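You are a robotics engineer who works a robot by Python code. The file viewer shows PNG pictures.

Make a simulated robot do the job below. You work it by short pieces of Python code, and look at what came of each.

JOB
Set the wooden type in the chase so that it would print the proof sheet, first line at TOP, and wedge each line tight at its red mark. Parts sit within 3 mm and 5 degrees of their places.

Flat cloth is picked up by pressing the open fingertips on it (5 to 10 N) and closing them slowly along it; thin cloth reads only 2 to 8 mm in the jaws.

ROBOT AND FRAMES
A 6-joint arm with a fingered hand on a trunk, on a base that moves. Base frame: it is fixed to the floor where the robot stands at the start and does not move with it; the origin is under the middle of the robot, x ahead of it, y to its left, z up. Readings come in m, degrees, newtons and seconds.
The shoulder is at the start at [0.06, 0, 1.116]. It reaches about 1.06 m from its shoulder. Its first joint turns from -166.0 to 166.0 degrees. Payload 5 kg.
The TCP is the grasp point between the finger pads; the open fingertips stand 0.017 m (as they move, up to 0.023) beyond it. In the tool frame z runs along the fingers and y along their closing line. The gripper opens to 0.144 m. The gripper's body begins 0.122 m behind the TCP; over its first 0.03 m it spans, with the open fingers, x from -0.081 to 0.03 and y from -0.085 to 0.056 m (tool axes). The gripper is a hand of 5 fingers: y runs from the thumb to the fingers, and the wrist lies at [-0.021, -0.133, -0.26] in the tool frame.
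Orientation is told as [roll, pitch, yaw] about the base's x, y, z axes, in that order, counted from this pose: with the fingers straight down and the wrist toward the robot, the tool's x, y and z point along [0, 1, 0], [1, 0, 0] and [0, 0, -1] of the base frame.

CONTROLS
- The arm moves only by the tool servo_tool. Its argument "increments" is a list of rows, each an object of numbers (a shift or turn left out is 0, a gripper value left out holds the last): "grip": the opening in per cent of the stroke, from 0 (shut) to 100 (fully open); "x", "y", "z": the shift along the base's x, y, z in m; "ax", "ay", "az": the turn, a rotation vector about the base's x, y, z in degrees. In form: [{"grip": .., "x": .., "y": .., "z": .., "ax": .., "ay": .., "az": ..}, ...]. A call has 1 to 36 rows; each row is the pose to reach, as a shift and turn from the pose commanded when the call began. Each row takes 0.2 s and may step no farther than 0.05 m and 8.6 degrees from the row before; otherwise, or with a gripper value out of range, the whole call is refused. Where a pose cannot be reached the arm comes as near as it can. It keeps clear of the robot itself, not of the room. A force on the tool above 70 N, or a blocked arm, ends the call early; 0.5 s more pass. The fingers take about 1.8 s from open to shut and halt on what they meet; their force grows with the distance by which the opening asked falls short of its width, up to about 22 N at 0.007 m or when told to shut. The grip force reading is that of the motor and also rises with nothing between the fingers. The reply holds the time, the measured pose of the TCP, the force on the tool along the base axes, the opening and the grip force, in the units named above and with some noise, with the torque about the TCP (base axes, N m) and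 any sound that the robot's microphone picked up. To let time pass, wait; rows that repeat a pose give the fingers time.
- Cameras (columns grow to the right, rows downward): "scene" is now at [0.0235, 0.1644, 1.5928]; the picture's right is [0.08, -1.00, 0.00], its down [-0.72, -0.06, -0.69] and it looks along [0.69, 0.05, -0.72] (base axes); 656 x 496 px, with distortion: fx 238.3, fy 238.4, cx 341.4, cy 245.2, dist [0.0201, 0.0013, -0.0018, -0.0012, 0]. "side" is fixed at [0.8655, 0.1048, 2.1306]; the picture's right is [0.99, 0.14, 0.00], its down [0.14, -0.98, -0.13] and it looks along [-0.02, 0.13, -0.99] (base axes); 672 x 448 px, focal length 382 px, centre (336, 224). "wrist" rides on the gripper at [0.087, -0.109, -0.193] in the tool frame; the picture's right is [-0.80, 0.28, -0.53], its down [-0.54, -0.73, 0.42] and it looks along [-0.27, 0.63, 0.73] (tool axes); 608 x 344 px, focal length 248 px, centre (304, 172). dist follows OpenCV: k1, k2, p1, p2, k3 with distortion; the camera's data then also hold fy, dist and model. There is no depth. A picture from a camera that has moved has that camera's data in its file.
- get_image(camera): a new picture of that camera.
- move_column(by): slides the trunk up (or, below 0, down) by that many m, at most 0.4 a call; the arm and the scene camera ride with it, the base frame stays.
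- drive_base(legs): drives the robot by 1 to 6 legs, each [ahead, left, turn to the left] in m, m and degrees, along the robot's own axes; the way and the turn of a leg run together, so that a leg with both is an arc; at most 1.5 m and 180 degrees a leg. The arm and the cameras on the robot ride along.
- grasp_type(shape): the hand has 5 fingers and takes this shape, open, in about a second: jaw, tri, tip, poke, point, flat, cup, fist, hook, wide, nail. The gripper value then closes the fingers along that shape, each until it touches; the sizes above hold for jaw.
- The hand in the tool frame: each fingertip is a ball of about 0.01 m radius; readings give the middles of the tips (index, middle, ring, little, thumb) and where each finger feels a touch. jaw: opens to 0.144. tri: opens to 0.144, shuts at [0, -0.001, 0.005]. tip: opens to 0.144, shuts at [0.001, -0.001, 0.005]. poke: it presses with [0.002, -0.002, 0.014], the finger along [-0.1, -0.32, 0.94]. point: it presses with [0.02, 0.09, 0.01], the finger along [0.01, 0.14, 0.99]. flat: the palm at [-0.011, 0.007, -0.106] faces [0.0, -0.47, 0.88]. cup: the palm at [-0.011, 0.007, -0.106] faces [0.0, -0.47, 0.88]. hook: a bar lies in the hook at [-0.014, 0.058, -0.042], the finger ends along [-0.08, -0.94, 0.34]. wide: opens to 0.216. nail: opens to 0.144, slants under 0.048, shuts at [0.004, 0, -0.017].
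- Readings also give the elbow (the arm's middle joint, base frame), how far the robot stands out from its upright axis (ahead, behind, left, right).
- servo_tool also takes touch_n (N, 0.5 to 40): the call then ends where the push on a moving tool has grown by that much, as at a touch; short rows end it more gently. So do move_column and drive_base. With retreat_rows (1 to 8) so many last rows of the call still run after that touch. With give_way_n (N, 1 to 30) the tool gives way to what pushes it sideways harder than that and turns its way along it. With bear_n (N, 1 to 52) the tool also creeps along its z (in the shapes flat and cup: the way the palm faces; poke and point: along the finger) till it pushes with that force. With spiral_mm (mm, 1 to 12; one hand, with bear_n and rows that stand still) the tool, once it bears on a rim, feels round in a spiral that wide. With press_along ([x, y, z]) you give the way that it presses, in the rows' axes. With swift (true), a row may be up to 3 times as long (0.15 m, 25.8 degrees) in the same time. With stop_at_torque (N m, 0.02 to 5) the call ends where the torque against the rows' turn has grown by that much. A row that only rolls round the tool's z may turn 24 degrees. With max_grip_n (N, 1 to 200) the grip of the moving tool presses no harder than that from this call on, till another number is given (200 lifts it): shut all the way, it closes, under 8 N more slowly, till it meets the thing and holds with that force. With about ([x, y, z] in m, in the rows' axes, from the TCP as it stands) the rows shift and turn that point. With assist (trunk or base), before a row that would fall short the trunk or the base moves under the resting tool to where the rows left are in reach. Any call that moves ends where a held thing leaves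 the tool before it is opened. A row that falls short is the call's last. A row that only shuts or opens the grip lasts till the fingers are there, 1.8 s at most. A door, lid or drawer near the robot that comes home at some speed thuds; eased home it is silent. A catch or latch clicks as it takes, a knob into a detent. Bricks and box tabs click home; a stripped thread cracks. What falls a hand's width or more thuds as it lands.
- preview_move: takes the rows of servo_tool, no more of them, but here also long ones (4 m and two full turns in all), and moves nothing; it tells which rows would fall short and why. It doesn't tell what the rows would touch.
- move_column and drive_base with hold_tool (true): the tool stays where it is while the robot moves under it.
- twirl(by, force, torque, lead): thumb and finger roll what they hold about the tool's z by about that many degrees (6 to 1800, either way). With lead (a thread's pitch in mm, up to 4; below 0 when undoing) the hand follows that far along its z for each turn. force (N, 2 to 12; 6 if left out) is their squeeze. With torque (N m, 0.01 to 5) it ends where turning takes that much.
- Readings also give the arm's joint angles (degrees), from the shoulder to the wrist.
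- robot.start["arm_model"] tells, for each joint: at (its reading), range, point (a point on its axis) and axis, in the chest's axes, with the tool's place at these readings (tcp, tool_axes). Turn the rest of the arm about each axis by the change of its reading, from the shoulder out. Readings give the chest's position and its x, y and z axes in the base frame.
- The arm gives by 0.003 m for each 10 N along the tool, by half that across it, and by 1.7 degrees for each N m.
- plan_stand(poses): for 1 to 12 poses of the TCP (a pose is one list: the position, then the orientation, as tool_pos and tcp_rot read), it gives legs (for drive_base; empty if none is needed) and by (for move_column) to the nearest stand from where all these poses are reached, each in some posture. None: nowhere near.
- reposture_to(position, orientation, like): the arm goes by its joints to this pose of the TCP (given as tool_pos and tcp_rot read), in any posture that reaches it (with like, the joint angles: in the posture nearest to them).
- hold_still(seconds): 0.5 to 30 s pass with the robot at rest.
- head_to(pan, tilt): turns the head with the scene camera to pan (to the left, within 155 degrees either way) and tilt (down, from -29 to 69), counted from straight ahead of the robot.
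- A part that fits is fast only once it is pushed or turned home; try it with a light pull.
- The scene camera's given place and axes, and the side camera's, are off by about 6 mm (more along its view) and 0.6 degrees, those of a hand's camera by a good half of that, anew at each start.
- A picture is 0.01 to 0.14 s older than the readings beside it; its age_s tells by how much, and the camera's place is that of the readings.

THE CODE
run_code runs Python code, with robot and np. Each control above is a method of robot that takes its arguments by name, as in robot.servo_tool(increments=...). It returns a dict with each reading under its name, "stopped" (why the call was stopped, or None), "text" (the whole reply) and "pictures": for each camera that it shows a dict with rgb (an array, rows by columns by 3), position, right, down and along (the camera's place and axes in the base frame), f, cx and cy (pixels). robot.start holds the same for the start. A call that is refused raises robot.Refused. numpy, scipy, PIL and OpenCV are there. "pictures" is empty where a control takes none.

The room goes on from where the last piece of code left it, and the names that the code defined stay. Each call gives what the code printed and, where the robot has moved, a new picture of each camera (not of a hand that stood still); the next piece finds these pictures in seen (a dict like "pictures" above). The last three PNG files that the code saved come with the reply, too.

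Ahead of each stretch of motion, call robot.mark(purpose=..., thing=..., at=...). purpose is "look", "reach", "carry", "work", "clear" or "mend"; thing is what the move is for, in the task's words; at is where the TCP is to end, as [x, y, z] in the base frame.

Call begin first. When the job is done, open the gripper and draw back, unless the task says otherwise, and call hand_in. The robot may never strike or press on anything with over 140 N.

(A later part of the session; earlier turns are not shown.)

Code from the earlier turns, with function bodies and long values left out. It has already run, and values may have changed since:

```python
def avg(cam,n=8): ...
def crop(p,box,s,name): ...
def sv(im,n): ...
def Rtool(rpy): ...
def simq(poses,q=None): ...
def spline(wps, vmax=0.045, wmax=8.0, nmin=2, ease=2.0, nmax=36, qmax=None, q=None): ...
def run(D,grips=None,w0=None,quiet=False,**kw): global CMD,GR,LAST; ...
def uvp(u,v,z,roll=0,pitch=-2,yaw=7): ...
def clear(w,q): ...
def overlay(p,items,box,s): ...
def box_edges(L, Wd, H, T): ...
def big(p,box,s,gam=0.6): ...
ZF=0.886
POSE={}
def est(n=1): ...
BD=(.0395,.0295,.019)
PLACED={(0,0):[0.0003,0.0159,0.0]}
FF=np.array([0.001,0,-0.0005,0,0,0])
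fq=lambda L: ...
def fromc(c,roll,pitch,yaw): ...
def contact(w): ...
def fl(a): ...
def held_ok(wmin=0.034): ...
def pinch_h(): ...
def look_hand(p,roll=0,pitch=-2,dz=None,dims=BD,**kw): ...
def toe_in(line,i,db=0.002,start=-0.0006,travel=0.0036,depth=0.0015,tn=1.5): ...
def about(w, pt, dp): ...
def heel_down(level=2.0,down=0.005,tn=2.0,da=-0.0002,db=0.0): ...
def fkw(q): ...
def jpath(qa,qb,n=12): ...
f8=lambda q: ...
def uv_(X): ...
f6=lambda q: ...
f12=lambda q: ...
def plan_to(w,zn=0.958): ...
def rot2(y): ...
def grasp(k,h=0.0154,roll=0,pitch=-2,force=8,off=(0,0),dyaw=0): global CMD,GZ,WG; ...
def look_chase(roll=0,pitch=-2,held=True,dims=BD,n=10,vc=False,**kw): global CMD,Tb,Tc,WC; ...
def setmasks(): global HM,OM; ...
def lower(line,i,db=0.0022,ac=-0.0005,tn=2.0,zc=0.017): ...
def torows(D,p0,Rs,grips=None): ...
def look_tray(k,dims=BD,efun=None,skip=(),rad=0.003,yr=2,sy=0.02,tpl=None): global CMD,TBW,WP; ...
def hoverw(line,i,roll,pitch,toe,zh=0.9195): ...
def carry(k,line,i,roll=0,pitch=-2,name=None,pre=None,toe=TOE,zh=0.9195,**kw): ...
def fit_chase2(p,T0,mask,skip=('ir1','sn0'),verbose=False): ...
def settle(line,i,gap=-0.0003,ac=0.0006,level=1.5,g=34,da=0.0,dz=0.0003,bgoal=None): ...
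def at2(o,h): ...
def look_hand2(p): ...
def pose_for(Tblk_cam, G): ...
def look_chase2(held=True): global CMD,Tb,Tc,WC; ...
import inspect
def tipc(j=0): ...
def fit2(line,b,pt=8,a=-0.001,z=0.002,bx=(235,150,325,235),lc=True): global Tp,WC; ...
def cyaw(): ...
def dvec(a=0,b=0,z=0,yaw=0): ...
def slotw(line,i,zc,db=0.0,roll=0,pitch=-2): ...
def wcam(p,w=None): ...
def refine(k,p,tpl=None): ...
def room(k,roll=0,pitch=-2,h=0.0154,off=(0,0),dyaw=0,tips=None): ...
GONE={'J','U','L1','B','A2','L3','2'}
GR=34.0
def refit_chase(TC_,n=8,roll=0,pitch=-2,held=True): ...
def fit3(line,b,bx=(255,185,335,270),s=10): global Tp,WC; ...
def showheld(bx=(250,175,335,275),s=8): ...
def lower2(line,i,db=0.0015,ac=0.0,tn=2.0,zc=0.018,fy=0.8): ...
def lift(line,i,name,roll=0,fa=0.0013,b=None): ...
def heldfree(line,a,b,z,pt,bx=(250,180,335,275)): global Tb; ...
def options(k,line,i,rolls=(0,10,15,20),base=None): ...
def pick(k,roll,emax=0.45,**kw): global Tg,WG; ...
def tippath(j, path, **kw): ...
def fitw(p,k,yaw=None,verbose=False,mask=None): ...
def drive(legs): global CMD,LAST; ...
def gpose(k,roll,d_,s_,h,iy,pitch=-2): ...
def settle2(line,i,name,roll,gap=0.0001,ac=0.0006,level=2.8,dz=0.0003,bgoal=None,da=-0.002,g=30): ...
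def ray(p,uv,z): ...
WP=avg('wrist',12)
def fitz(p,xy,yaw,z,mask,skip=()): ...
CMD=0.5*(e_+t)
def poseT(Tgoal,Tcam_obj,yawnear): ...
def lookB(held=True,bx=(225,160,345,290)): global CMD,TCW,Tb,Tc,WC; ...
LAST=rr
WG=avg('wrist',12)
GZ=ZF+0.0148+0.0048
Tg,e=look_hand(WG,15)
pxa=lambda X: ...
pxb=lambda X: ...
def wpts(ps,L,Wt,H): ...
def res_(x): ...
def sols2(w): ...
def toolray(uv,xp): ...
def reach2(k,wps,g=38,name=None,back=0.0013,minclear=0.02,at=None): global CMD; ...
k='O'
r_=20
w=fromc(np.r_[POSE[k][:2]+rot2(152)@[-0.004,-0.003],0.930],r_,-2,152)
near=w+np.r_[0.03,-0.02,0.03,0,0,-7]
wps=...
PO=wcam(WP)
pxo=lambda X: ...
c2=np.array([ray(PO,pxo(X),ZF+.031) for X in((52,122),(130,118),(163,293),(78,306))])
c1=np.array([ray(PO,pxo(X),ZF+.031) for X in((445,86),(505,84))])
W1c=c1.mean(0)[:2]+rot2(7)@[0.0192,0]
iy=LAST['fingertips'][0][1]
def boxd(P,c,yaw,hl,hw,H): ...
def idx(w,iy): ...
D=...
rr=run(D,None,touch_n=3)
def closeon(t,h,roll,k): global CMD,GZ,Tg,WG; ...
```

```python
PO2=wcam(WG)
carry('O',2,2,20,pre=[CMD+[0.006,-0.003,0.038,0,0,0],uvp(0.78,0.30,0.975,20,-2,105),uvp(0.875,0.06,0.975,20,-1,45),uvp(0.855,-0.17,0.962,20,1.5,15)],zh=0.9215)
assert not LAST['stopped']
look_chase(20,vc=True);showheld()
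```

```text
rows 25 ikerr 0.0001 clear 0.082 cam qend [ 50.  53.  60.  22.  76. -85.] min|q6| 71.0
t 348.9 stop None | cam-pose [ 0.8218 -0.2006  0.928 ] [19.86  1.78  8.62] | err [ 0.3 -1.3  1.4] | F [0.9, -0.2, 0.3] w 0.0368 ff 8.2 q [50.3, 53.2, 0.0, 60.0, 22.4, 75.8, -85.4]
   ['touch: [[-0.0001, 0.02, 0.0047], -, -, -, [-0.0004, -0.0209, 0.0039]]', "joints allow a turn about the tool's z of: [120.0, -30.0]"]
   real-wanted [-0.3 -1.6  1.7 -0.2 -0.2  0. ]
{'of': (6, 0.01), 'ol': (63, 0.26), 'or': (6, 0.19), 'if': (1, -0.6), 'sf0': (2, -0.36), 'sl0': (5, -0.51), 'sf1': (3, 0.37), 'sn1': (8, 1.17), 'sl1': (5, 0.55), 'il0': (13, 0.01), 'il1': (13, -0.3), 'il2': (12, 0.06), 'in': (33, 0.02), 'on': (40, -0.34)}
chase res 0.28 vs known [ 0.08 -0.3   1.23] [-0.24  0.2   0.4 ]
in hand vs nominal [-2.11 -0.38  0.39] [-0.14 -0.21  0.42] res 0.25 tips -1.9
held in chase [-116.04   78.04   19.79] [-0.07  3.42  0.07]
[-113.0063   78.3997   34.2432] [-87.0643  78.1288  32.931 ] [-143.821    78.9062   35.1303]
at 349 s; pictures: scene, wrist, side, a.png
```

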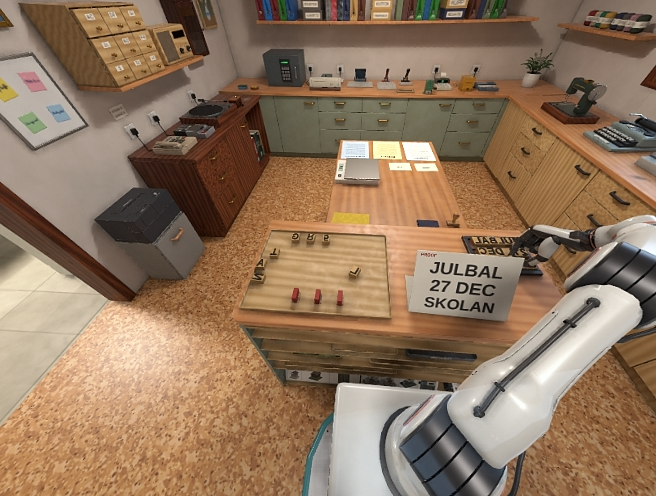

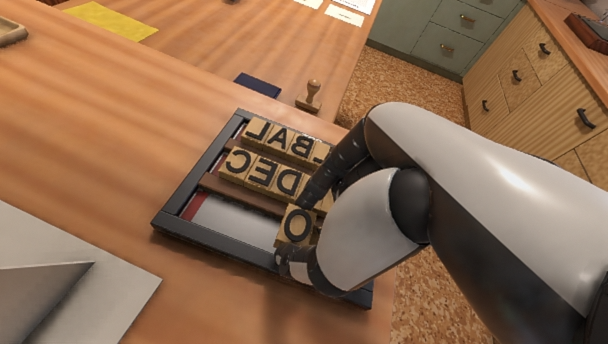

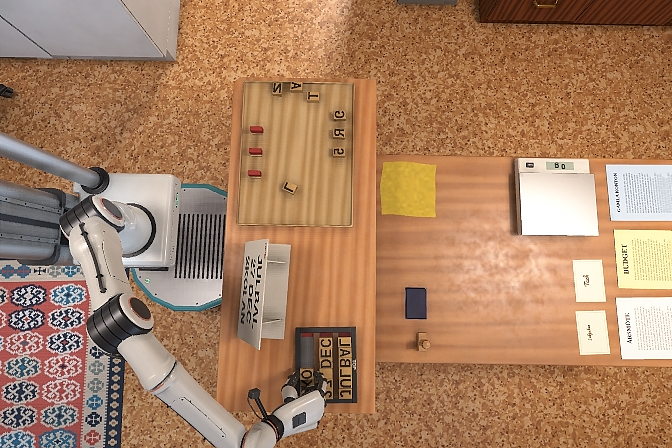

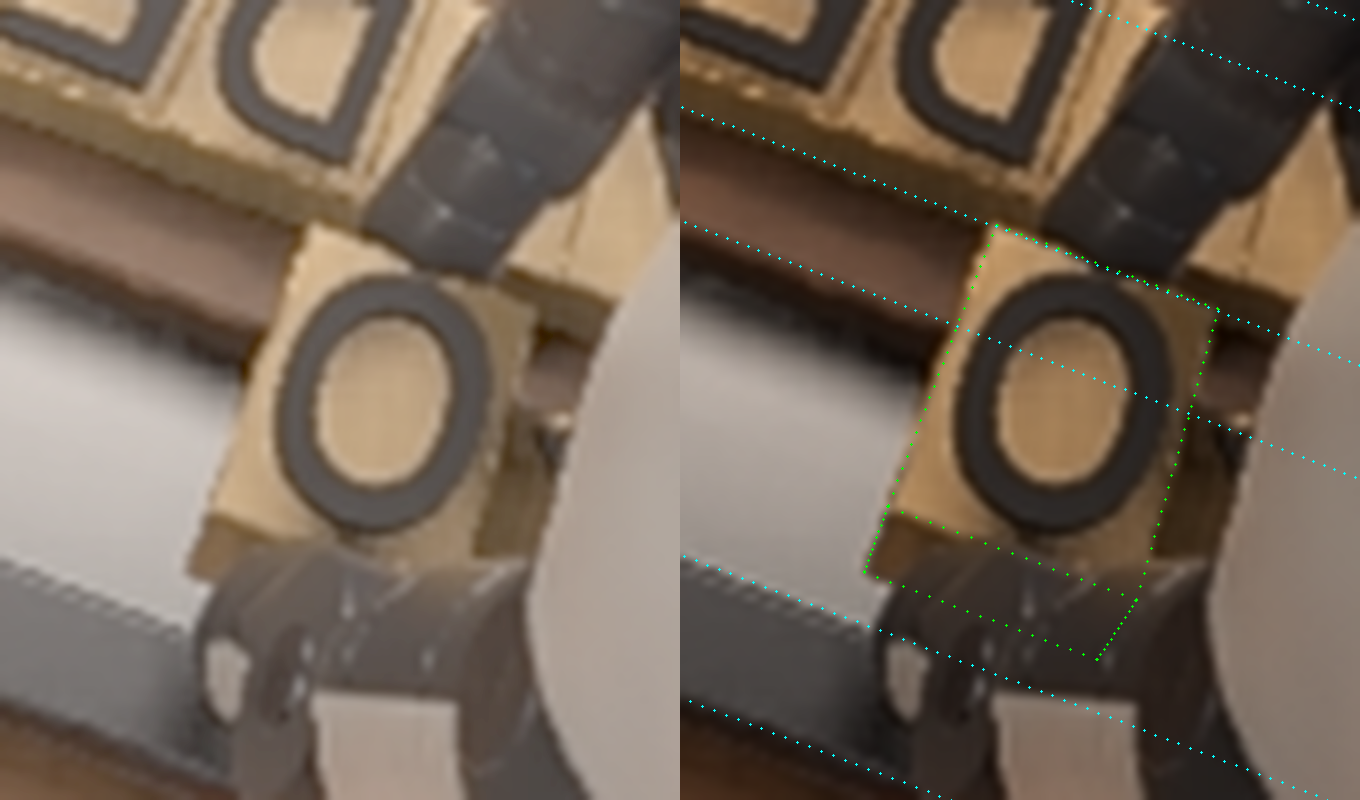

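```python
lower(2,2,db=0.002,ac=-0.0004)
look_chase(20,vc=True);showheld()
```

```text
shift [-0.2 -0.8  0.  -0.  -0.  -0.1]
t 351.4 stop stopped in row 8: the force on the tool changed by as much as was asked; the commanded pose now lies on the row's line, as far along as the tool got | cam-pose [ 0.8221 -0.1999  0.9129] [19.88  1.63  8.7 ] | err [0.1 1.8 1.5] | F [0.0, 0.5, 1.8] w 0.0367 ff 8.2 q [50.3, 54.1, 0.0, 60.6, 23.5, 74.5, -86.1]
   ['touch: [[-0.0013, 0.0205, 0.007], -, -, -, [0.0002, -0.0205, 0.0045]]', "joints allow a turn about the tool's z of: [130.0, -30.0]", "stopped in row 8: the force on the tool changed by as much as was asked; the commanded pose now lies on the row's line, as far along as the tool got"]
{'of': (6, -0.02), 'ol': (63, 0.32), 'or': (6, 0.24), 'if': (1, 0.39), 'sf0': (4, -0.1), 'sl0': (5, -0.37), 'sf1': (3, -0.28), 'sn1': (14, 0.71), 'sl1': (5, -0.72), 'il0': (13, 0.08), 'il1': (13, -0.3), 'il2': (13, 0.2), 'in': (32, 0.1), 'on': (44, -0.36)}
chase res 0.32 vs known [ 0.58 -0.08  0.87] [-0.24  0.24  0.39]
in hand vs nominal [-2.03 -0.28  0.45] [-0.22 -0.27  0.32] res 0.33 tips -1.9
held in chase [-116.28   78.62    5.11] [-0.15  3.23  0.03]
[-113.372    78.8666   19.5063] [-87.4267  78.6236  18.2552] [-144.1892   79.3401   20.321 ]
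at 351 s; pictures: scene, wrist, side, a.png
```

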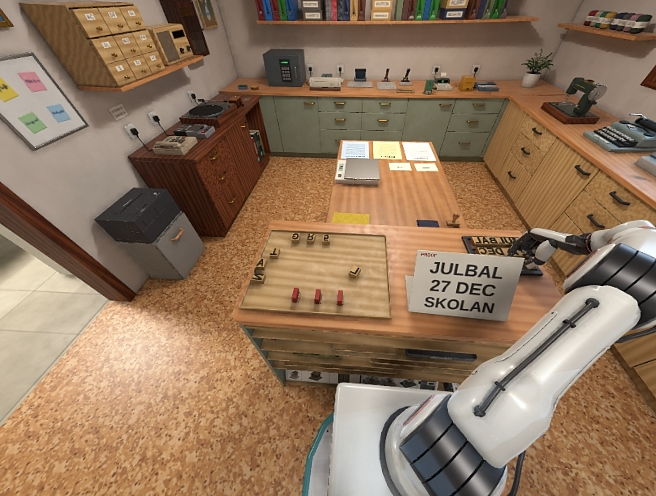

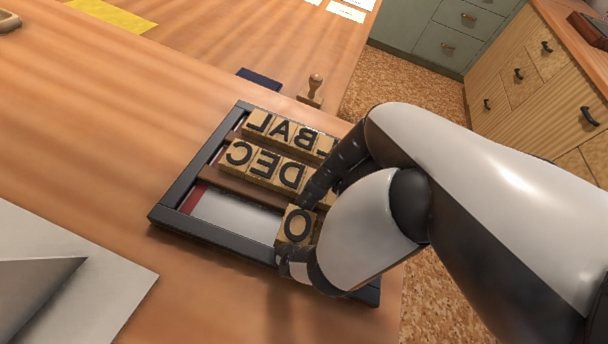

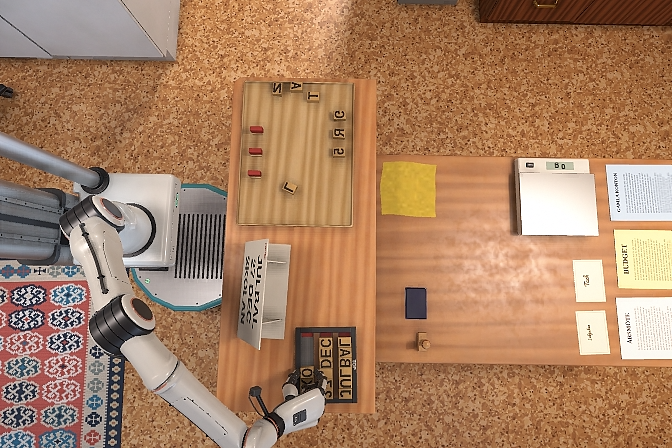

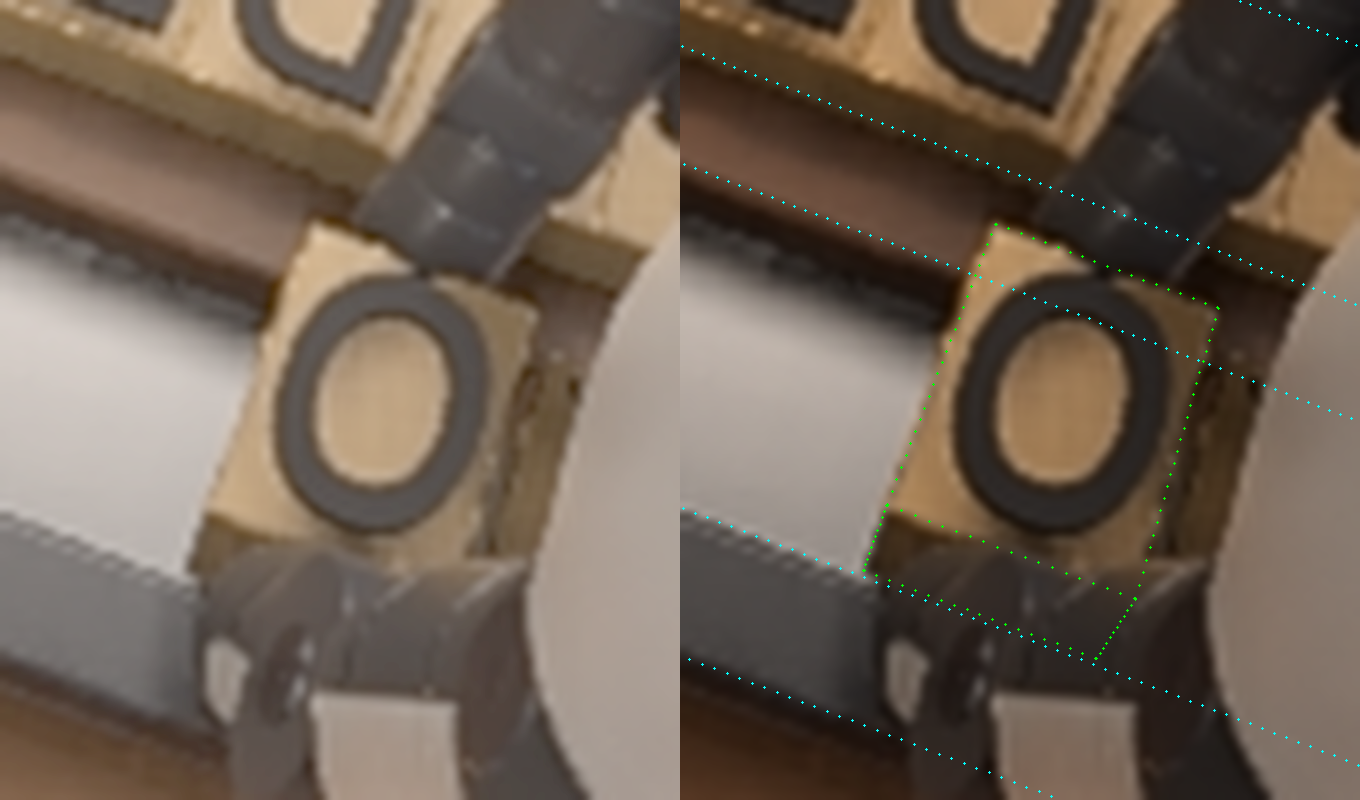

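```python
settle2(2,2,'type O',20,ac=0.0004,level=1.0,g=30.5)
```

```text
slide -3.2, across 0.7
t 353.3 stop None | cam-pose [ 0.8223 -0.2029  0.9127] [19.99  0.74  8.57] | err [-0.7  0.5  0.3] | F [-2.7, -1.1, 2.0] w 0.0416 ff 0.0 q [50.7, 54.3, 0.0, 60.6, 24.5, 74.5, -87.2]
   ['mean force: [-1.31, -0.69, 0.47]', 'touch: [[-0.0007, 0.0375, 0.008], -, -, -, -]', "joints allow a turn about the tool's z of: [130.0, -30.0]"]
   tips [0.0007, 0.028, 0.0048] [-0.0001, -0.0327, 0.0044]
chase res 0.28 vs known [0.52 0.07 0.89] [-0.22  0.2   0.3 ]
    [-85.8687  76.3908  19.588 ] [-146.5684   75.8526   20.3319]
(array([-117.38,   77.34,   -1.04]), array([0.05, 0.81, 0.65])) 0.15
(array([-117.34,   77.33,    2.97]), array([  0.02, -11.67,   0.5 ])) 0.15
(array([-116.63,   77.35,    3.45]), array([ 0.04, 12.44,  0.18])) 0.22
at 353 s; pictures: scene, wrist, side, a.png
```

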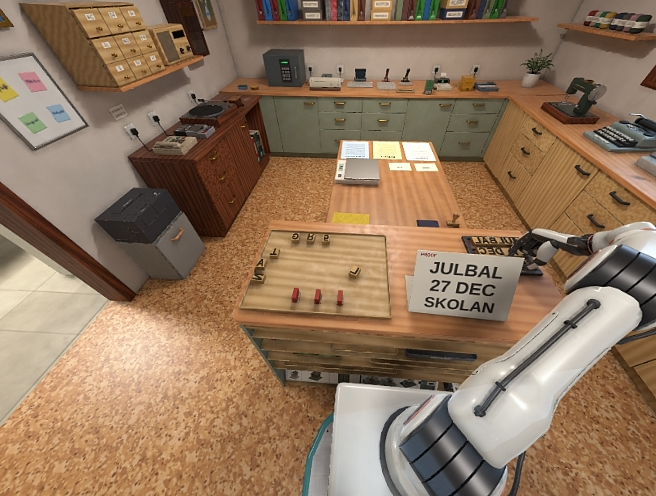

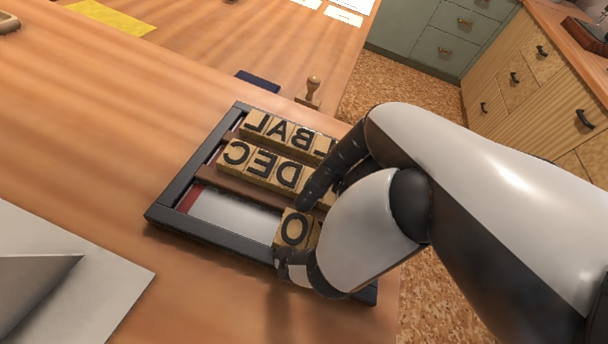

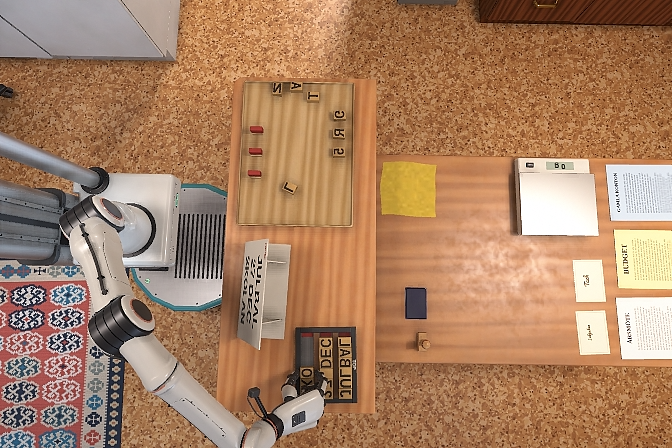

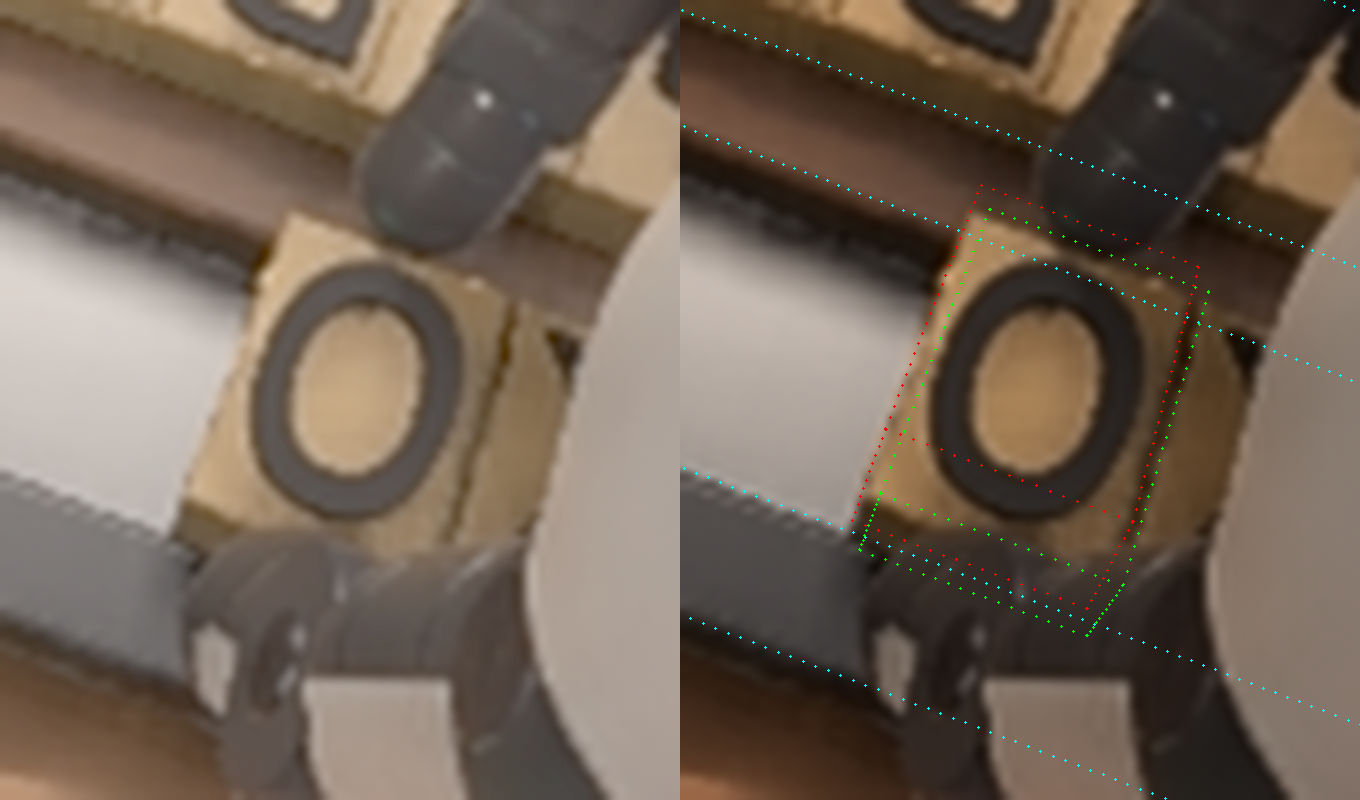

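```python
PLACED[2,2]=[-0.1168,0.0773,0]
k='L2';POSE[k]=np.array([0.680,0.367,-17.5]);r_=14
w=fromc(np.r_[POSE[k][:2],0.927],r_,-2,POSE[k][2])
near=w+np.r_[0.022,-0.025,0.03,0,0,1]
wps=[CMD+dvec(-0.003,0,0.03),uvp(0.85,-0.18,0.965,19,-1,8),uvp(0.885,0.03,0.975,17,-2,2),uvp(0.82,0.20,0.975,15,-2,-10),near,w]
reach2(k,wps,g=38,back=0.003)
look_tray(k,tpl='L1');room(k,r_)
```

```text
rows 26 ikerr 0.0001 clear 0.051 arm4 qend [-23.   4. 136. -89.  22. 122.] min|q6| 9.0
t 359.6 stop None | cam-pose [0.678  0.3659 0.9301] [ 13.91  -1.74 -17.39] | err [-2.2 -0.2 -1. ] | F [0.4, -0.2, 0.2] w 0.054 ff 0.0 q [-21.9, 4.3, 0.0, 136.1, -87.8, 21.5, 120.9]
   ["joints allow a turn about the tool's z of: [190.0, -10.0]"]
   real-wanted [-0.1  0.3 -1.1 -0.1  0.3  0.1]
   by glyph [  0.6785   0.3668 -18.138 ] 0.17 0.71
L2 seen at [  0.678    0.367  -18.7621] change [-2.   0.  -1.3] res 0.2
   index centre to blocks [(16.4, 'L2'), (136.0, 'W3'), (175.6, 'W2')] z 15.4 u,v 0.7506 0.2661
   thumb centre to blocks [(20.0, 'L2'), (60.3, 'W3'), (105.7, 'W2')] z 14.6 u,v 0.6815 0.2986
at 360 s; pictures: scene, wrist, side, a.png
```

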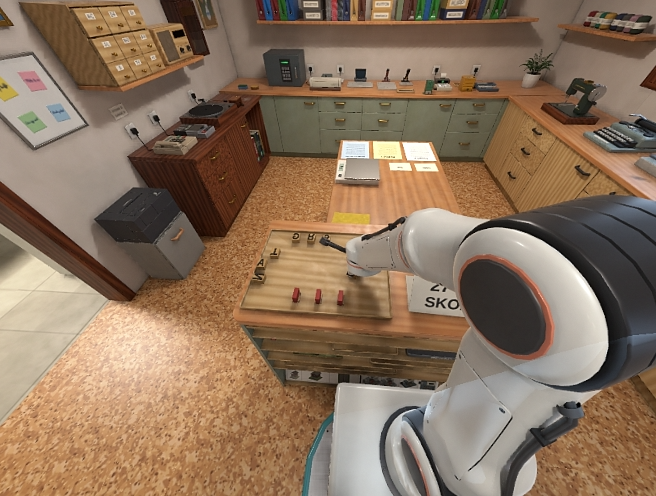

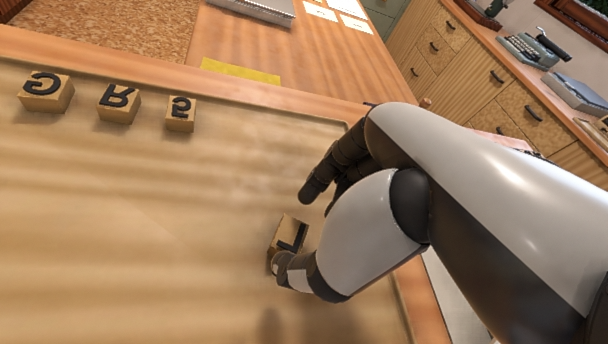

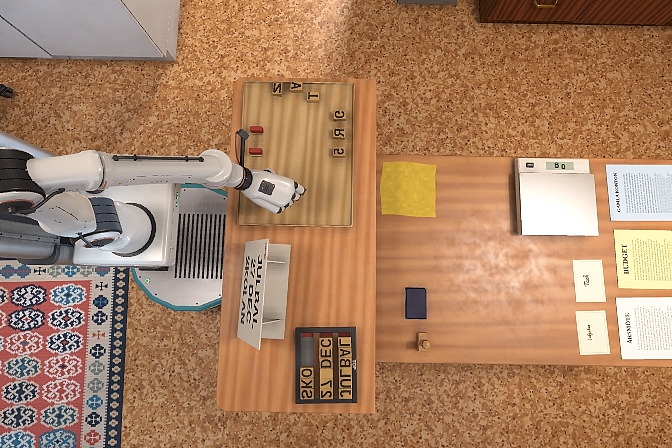

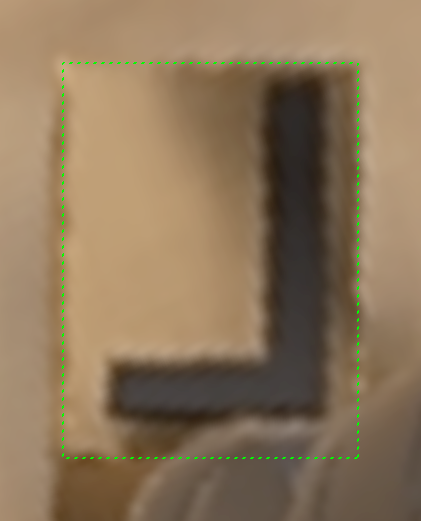

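```python
pick('L2',14,h=0.0154)
sv(np.hstack([big(WG,(245,170,340,290),7),overlay(WG,[(Tg,box_edges(*BD,Tg),(0,255,0))],(245,170,340,290),7)]),'b.png')
```

```text
t 362.3 stop None | cam-pose [0.6761 0.3657 0.9073] [ 13.95  -2.11 -19.01] | err [ 0.3 -0.8  1.2] | F [-0.1, -0.3, -0.4] w 0.037 ff 7.9 q [-23.0, 7.5, 0.0, 137.1, -99.3, 23.5, 134.2]
   ['touch: [[0.0015, 0.0196, 0.0053], -, -, -, [-0.0002, -0.0201, 0.0042]]', "joints allow a turn about the tool's z of: [190.0, 0.0]"]
   at grasp real-wanted [ 0.3 -1.1  0.9 -0.  -0.1 -0.3]
   tips [0.0017, 0.0263, 0.0063] [0.0004, -0.0296, 0.0047]
in hand vs nominal [-2.19  0.91 -0.06] [ 0.19 -0.01  0.88] res 0.13 tips -1.5
at 362 s; pictures: scene, wrist, side, b.png
```

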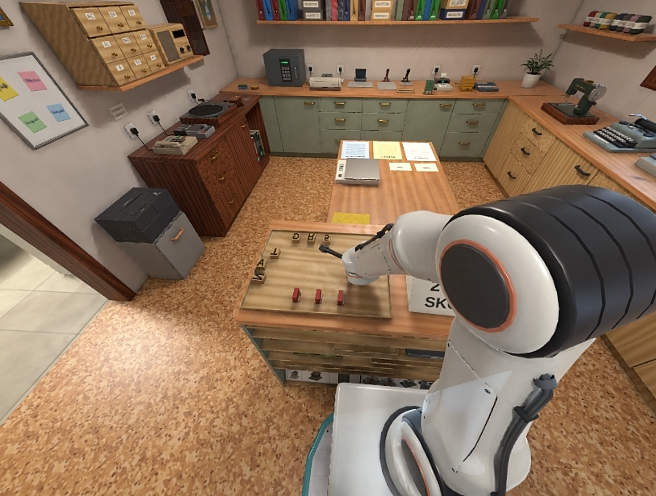

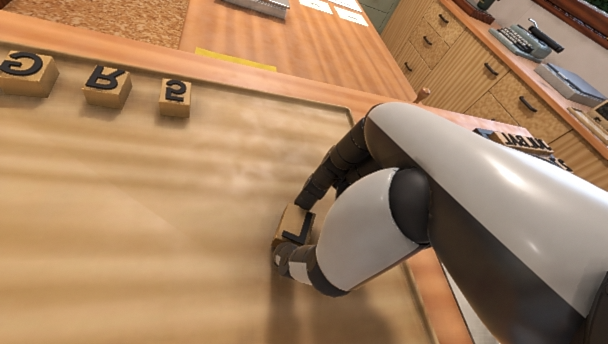

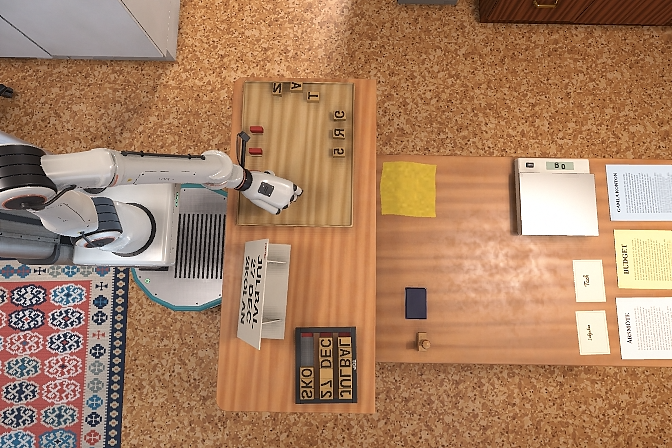

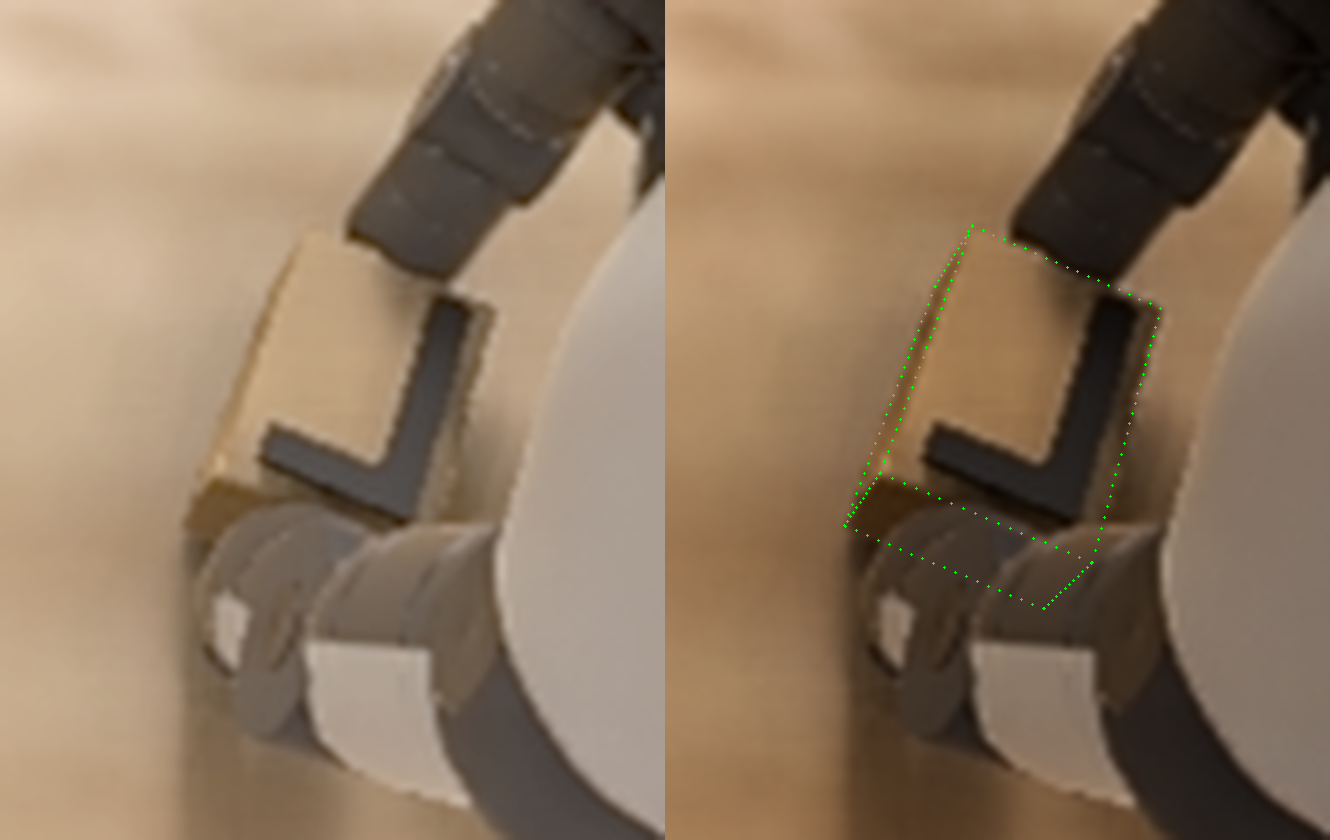

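```python
def longmove(wps,ff,g=None,qmax=11,**kw):
    n=len(wps);W=[np.array(w,float)-ff*min(1,i/(n-2)) for i,w in enumerate(wps)]
    D=spline([CMD]+W,0.045,8.0,2,2.0,qmax=qmax)
    if len(D)>36: D=spline([CMD]+W,0.045,8.0,2,2.0,qmax=14)
    Q,E=simq([(w[:3],Rtool(w[3:])) for w in D]);cl=min(clear(w,q) for w,q in zip(D,Q))
    print('rows',len(D),'ikerr %.4f'%E.max(),'clear %.3f %s'%cl,'qend',np.round(Q[-1]),'min|q6|',np.abs(Q[:,4]).min().round())
    assert len(D)<=36 and E.max()<0.002 and cl[0]>kw.pop('minclear',0.02)
    pv=robot.preview_move(increments=torows(D,CMD[:3],Rtool(CMD[3:])))['text'];assert pv.startswith('every row is in reach'),pv
    gr=None if g is None else np.r_[[GR]*2,np.linspace(GR,g,len(D)-4),[g]*2]
    rr=run(D,gr,**kw);print('   real-wanted',np.round((est()-wps[-1])*[1e3,1e3,1e3,1,1,1],1));return rr
carry('L2',2,3,14,pre=[CMD+[0,0,0.035,0,0,0],uvp(0.82,0.21,0.975,14,-2,-10),uvp(0.885,0.03,0.975,14,-1,2),uvp(0.855,-0.15,0.963,14,1.5,8)],zh=0.9215)
assert not LAST['stopped']
look_chase(14,vc=True);showheld()
```

```text
rows 27 ikerr 0.0001 clear 0.052 cam qend [ 47.  45.  74.  26.  64. -85.] min|q6| 10.0
t 368.8 stop None | cam-pose [ 0.8179 -0.167   0.9283] [14.16  1.88  8.43] | err [1.4 1.  1.6] | F [0.1, -0.1, -0.2] w 0.0371 ff 7.4 q [47.1, 44.5, 0.0, 73.9, 26.5, 63.7, -85.1]
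   ['touch: [[0.0006, 0.0197, 0.005], -, -, -, [0.0006, -0.0212, 0.0038]]', "joints allow a turn about the tool's z of: [140.0, -50.0]"]
   real-wanted [ 0.6  0.7  1.8  0.2 -0.1 -0.2]
{'of': (7, -0.19), 'ol': (61, -0.5), 'or': (14, -0.13), 'if': (2, -0.04), 'sf0': (4, 0.64), 'sl0': (4, 0.22), 'sf1': (2, 0.12), 'sn1': (10, 0.75), 'sl1': (5, -0.21), 'il0': (13, 0.38), 'il1': (13, 0.26), 'il2': (13, 0.14), 'in': (23, -0.01), 'on': (41, -0.44)}
chase res 0.39 vs known [ 0.58  0.   -0.68] [-0.17  0.12  0.31]
in hand vs nominal [-1.99  0.96  0.38] [-0.02 -0.07  1.18] res 0.15 tips -1.5
held in chase [-115.44  112.5    21.95] [0.4  3.69 0.69]
[-112.5158  111.4328   36.2408] [-86.5735 113.2244  34.4051] [-142.421   112.0574   37.3633]
at 369 s; pictures: scene, wrist, side, a.png
```

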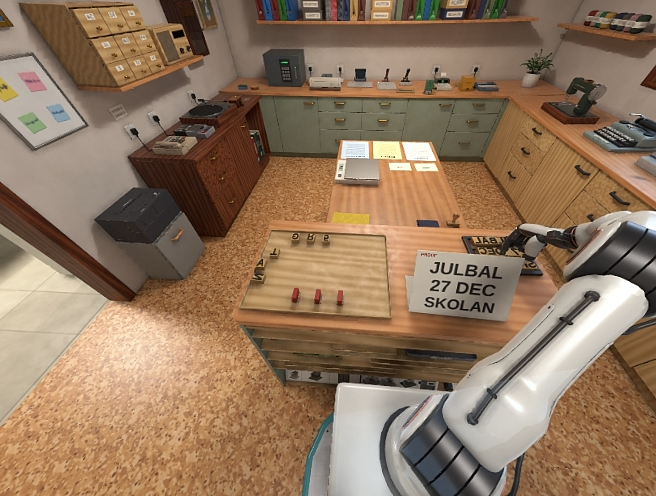

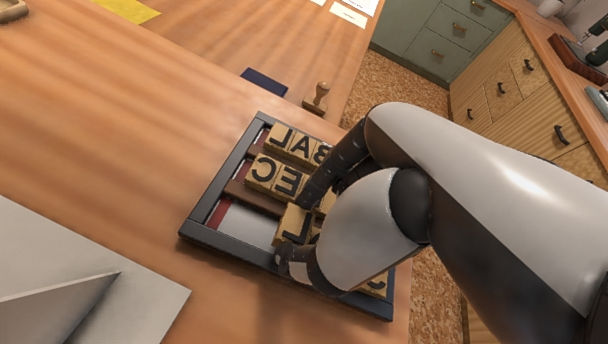

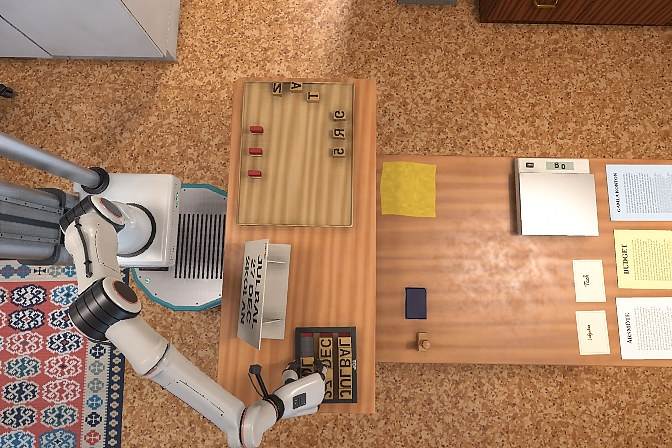

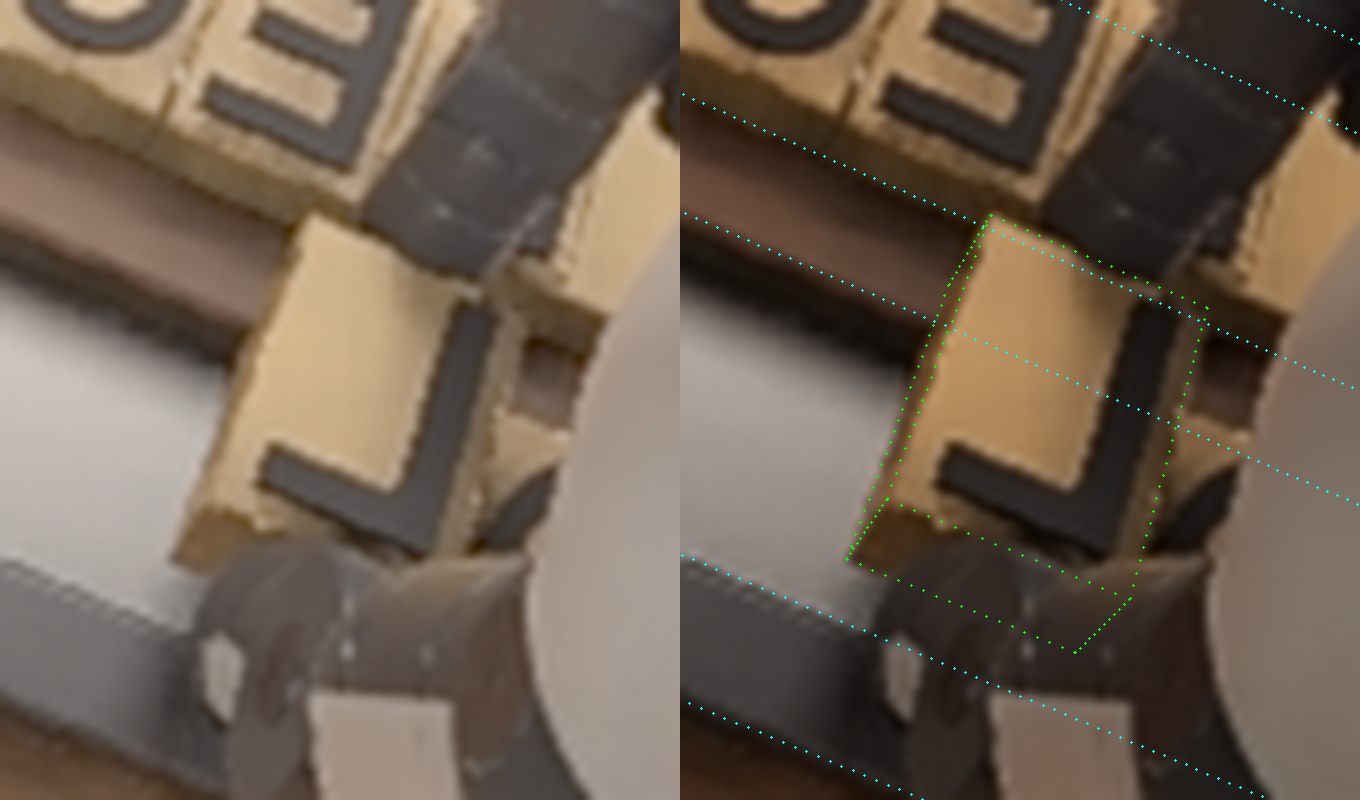

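```python
lower(2,3,db=0.002,ac=-0.0003)
look_chase(14,vc=True);showheld()
```

```text
shift [-0.4 -3.3  0.  -0.  -0.  -0.7]
t 370.8 stop stopped in row 8: the force on the tool changed by as much as was asked; the commanded pose now lies on the row's line, as far along as the tool got | cam-pose [ 0.8171 -0.1711  0.9125] [14.3   1.87  7.82] | err [-0.7 -0.4  2.8] | F [-0.2, 0.9, 2.1] w 0.0368 ff 7.9 q [47.4, 45.8, 0.0, 73.9, 27.6, 62.4, -85.6]
   ['touch: [[-0.0011, 0.0208, 0.0072], -, -, -, [0.0017, -0.021, 0.0046]]', "joints allow a turn about the tool's z of: [140.0, -50.0]", "stopped in row 8: the force on the tool changed by as much as was asked; the commanded pose now lies on the row's line, as far along as the tool got"]
{'of': (8, -0.28), 'ol': (59, -0.23), 'or': (13, -0.06), 'if': (2, 0.34), 'sf0': (3, 0.07), 'sl0': (5, -1.17), 'sf1': (4, 0.04), 'sn1': (12, 0.46), 'sl1': (5, -0.06), 'il0': (13, 0.92), 'il1': (13, 0.63), 'il2': (12, 0.53), 'in': (23, 0.05), 'on': (36, -0.23)}
chase res 0.36 vs known [-0.04 -0.06 -0.51] [-0.15  0.11  0.38]
in hand vs nominal [-2.31  0.54  0.3 ] [-0.2  -0.17 -0.58] res 0.33 tips -1.5
held in chase [-116.62  108.5     6.14] [ 0.17  3.69 -1.7 ]
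[-113.343   107.7974   20.4902] [-87.385  109.3015  18.6194] [-143.2378  108.7543   21.6563]
at 371 s; pictures: scene, wrist, side, a.png
```

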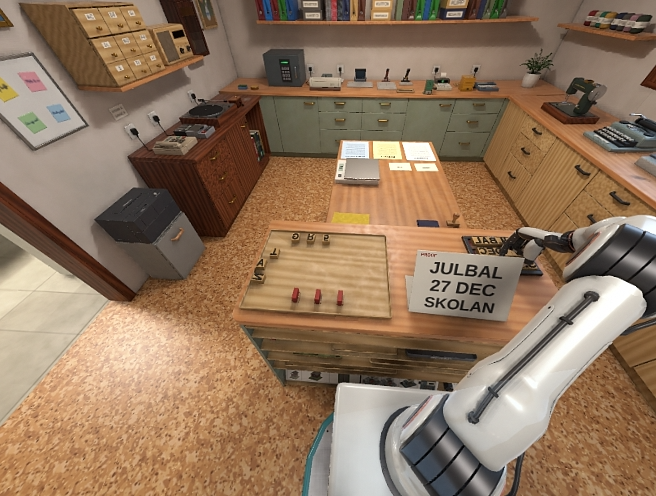

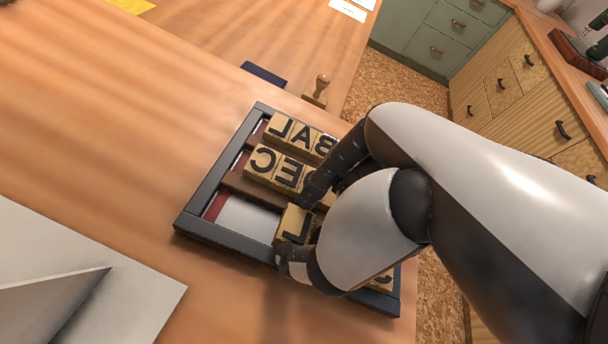

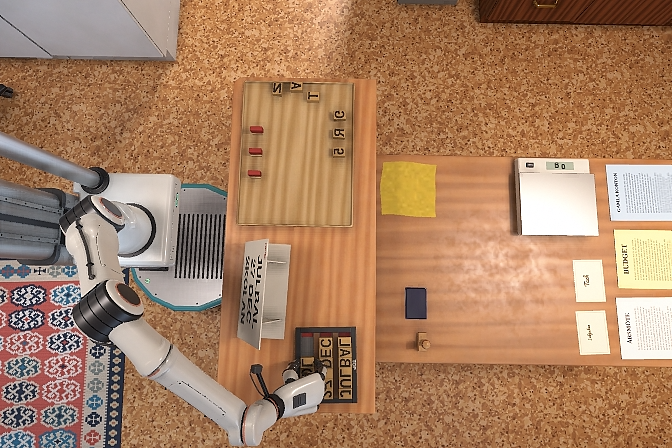

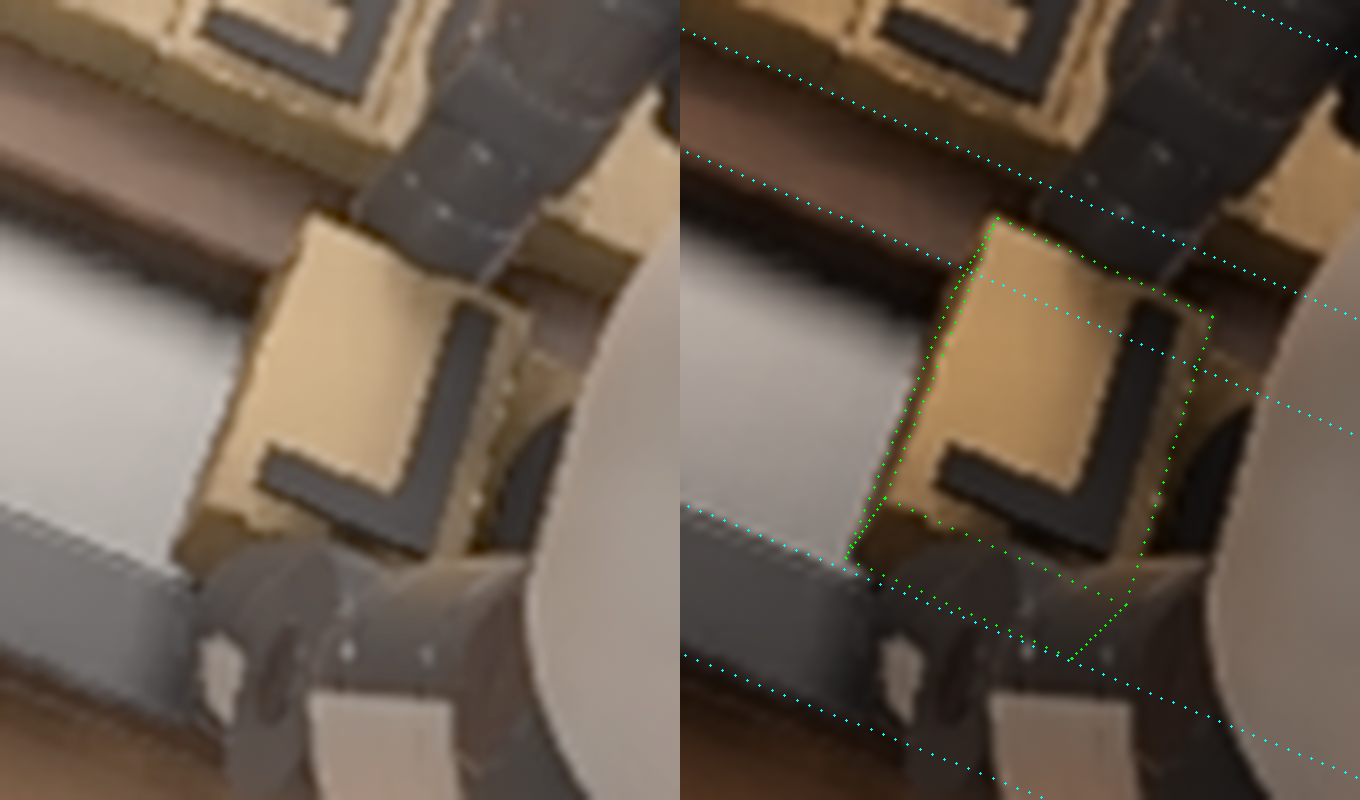

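```python
src=inspect.getsource(settle2).replace("da=-0.002,g=30)","da=-0.002,g=30,dyaw=0)").replace("dvec(a*fa,s_*fb,dz)","dvec(a*fa,s_*fb,dz,dyaw*fa)")
exec(src)
settle2(2,3,'type L',14,ac=0.0003,level=1.3,g=30.5,bgoal=0.1052,dyaw=0.6)
```

```text
slide -3.3, across 0.9
t 372.9 stop None | cam-pose [ 0.8186 -0.1733  0.9125] [14.15  0.42  8.35] | err [0.4 1.2 0.4] | F [-3.5, -1.5, 1.0] w 0.0428 ff 0.1 q [48.0, 45.8, 0.0, 74.5, 29.5, 62.2, -88.3]
   ['mean force: [-2.05, -0.54, 0.42]', 'touch: [[0.0042, 0.0384, 0.0074], -, -, -, -]', "joints allow a turn about the tool's z of: [140.0, -50.0]"]
   tips [0.0024, 0.0282, 0.005] [0.0016, -0.033, 0.0035]
chase res 0.38 vs known [1.23 1.31 0.72] [-0.28  0.15  0.33]
    [-85.8418 105.6437  19.5217] [-147.0426  105.1047   21.1028]
(array([-117.06,  105.28,   -1.03]), array([ 0.06, -1.32, -1.73])) 0.17
(array([-119.43,  105.7 ,    2.77]), array([ 0.21,  0.19, -1.99])) 0.19
(array([-117.24,  105.74,    3.57]), array([-1.57, 13.73, -3.66])) 0.35
at 373 s; pictures: scene, wrist, side, a.png
```

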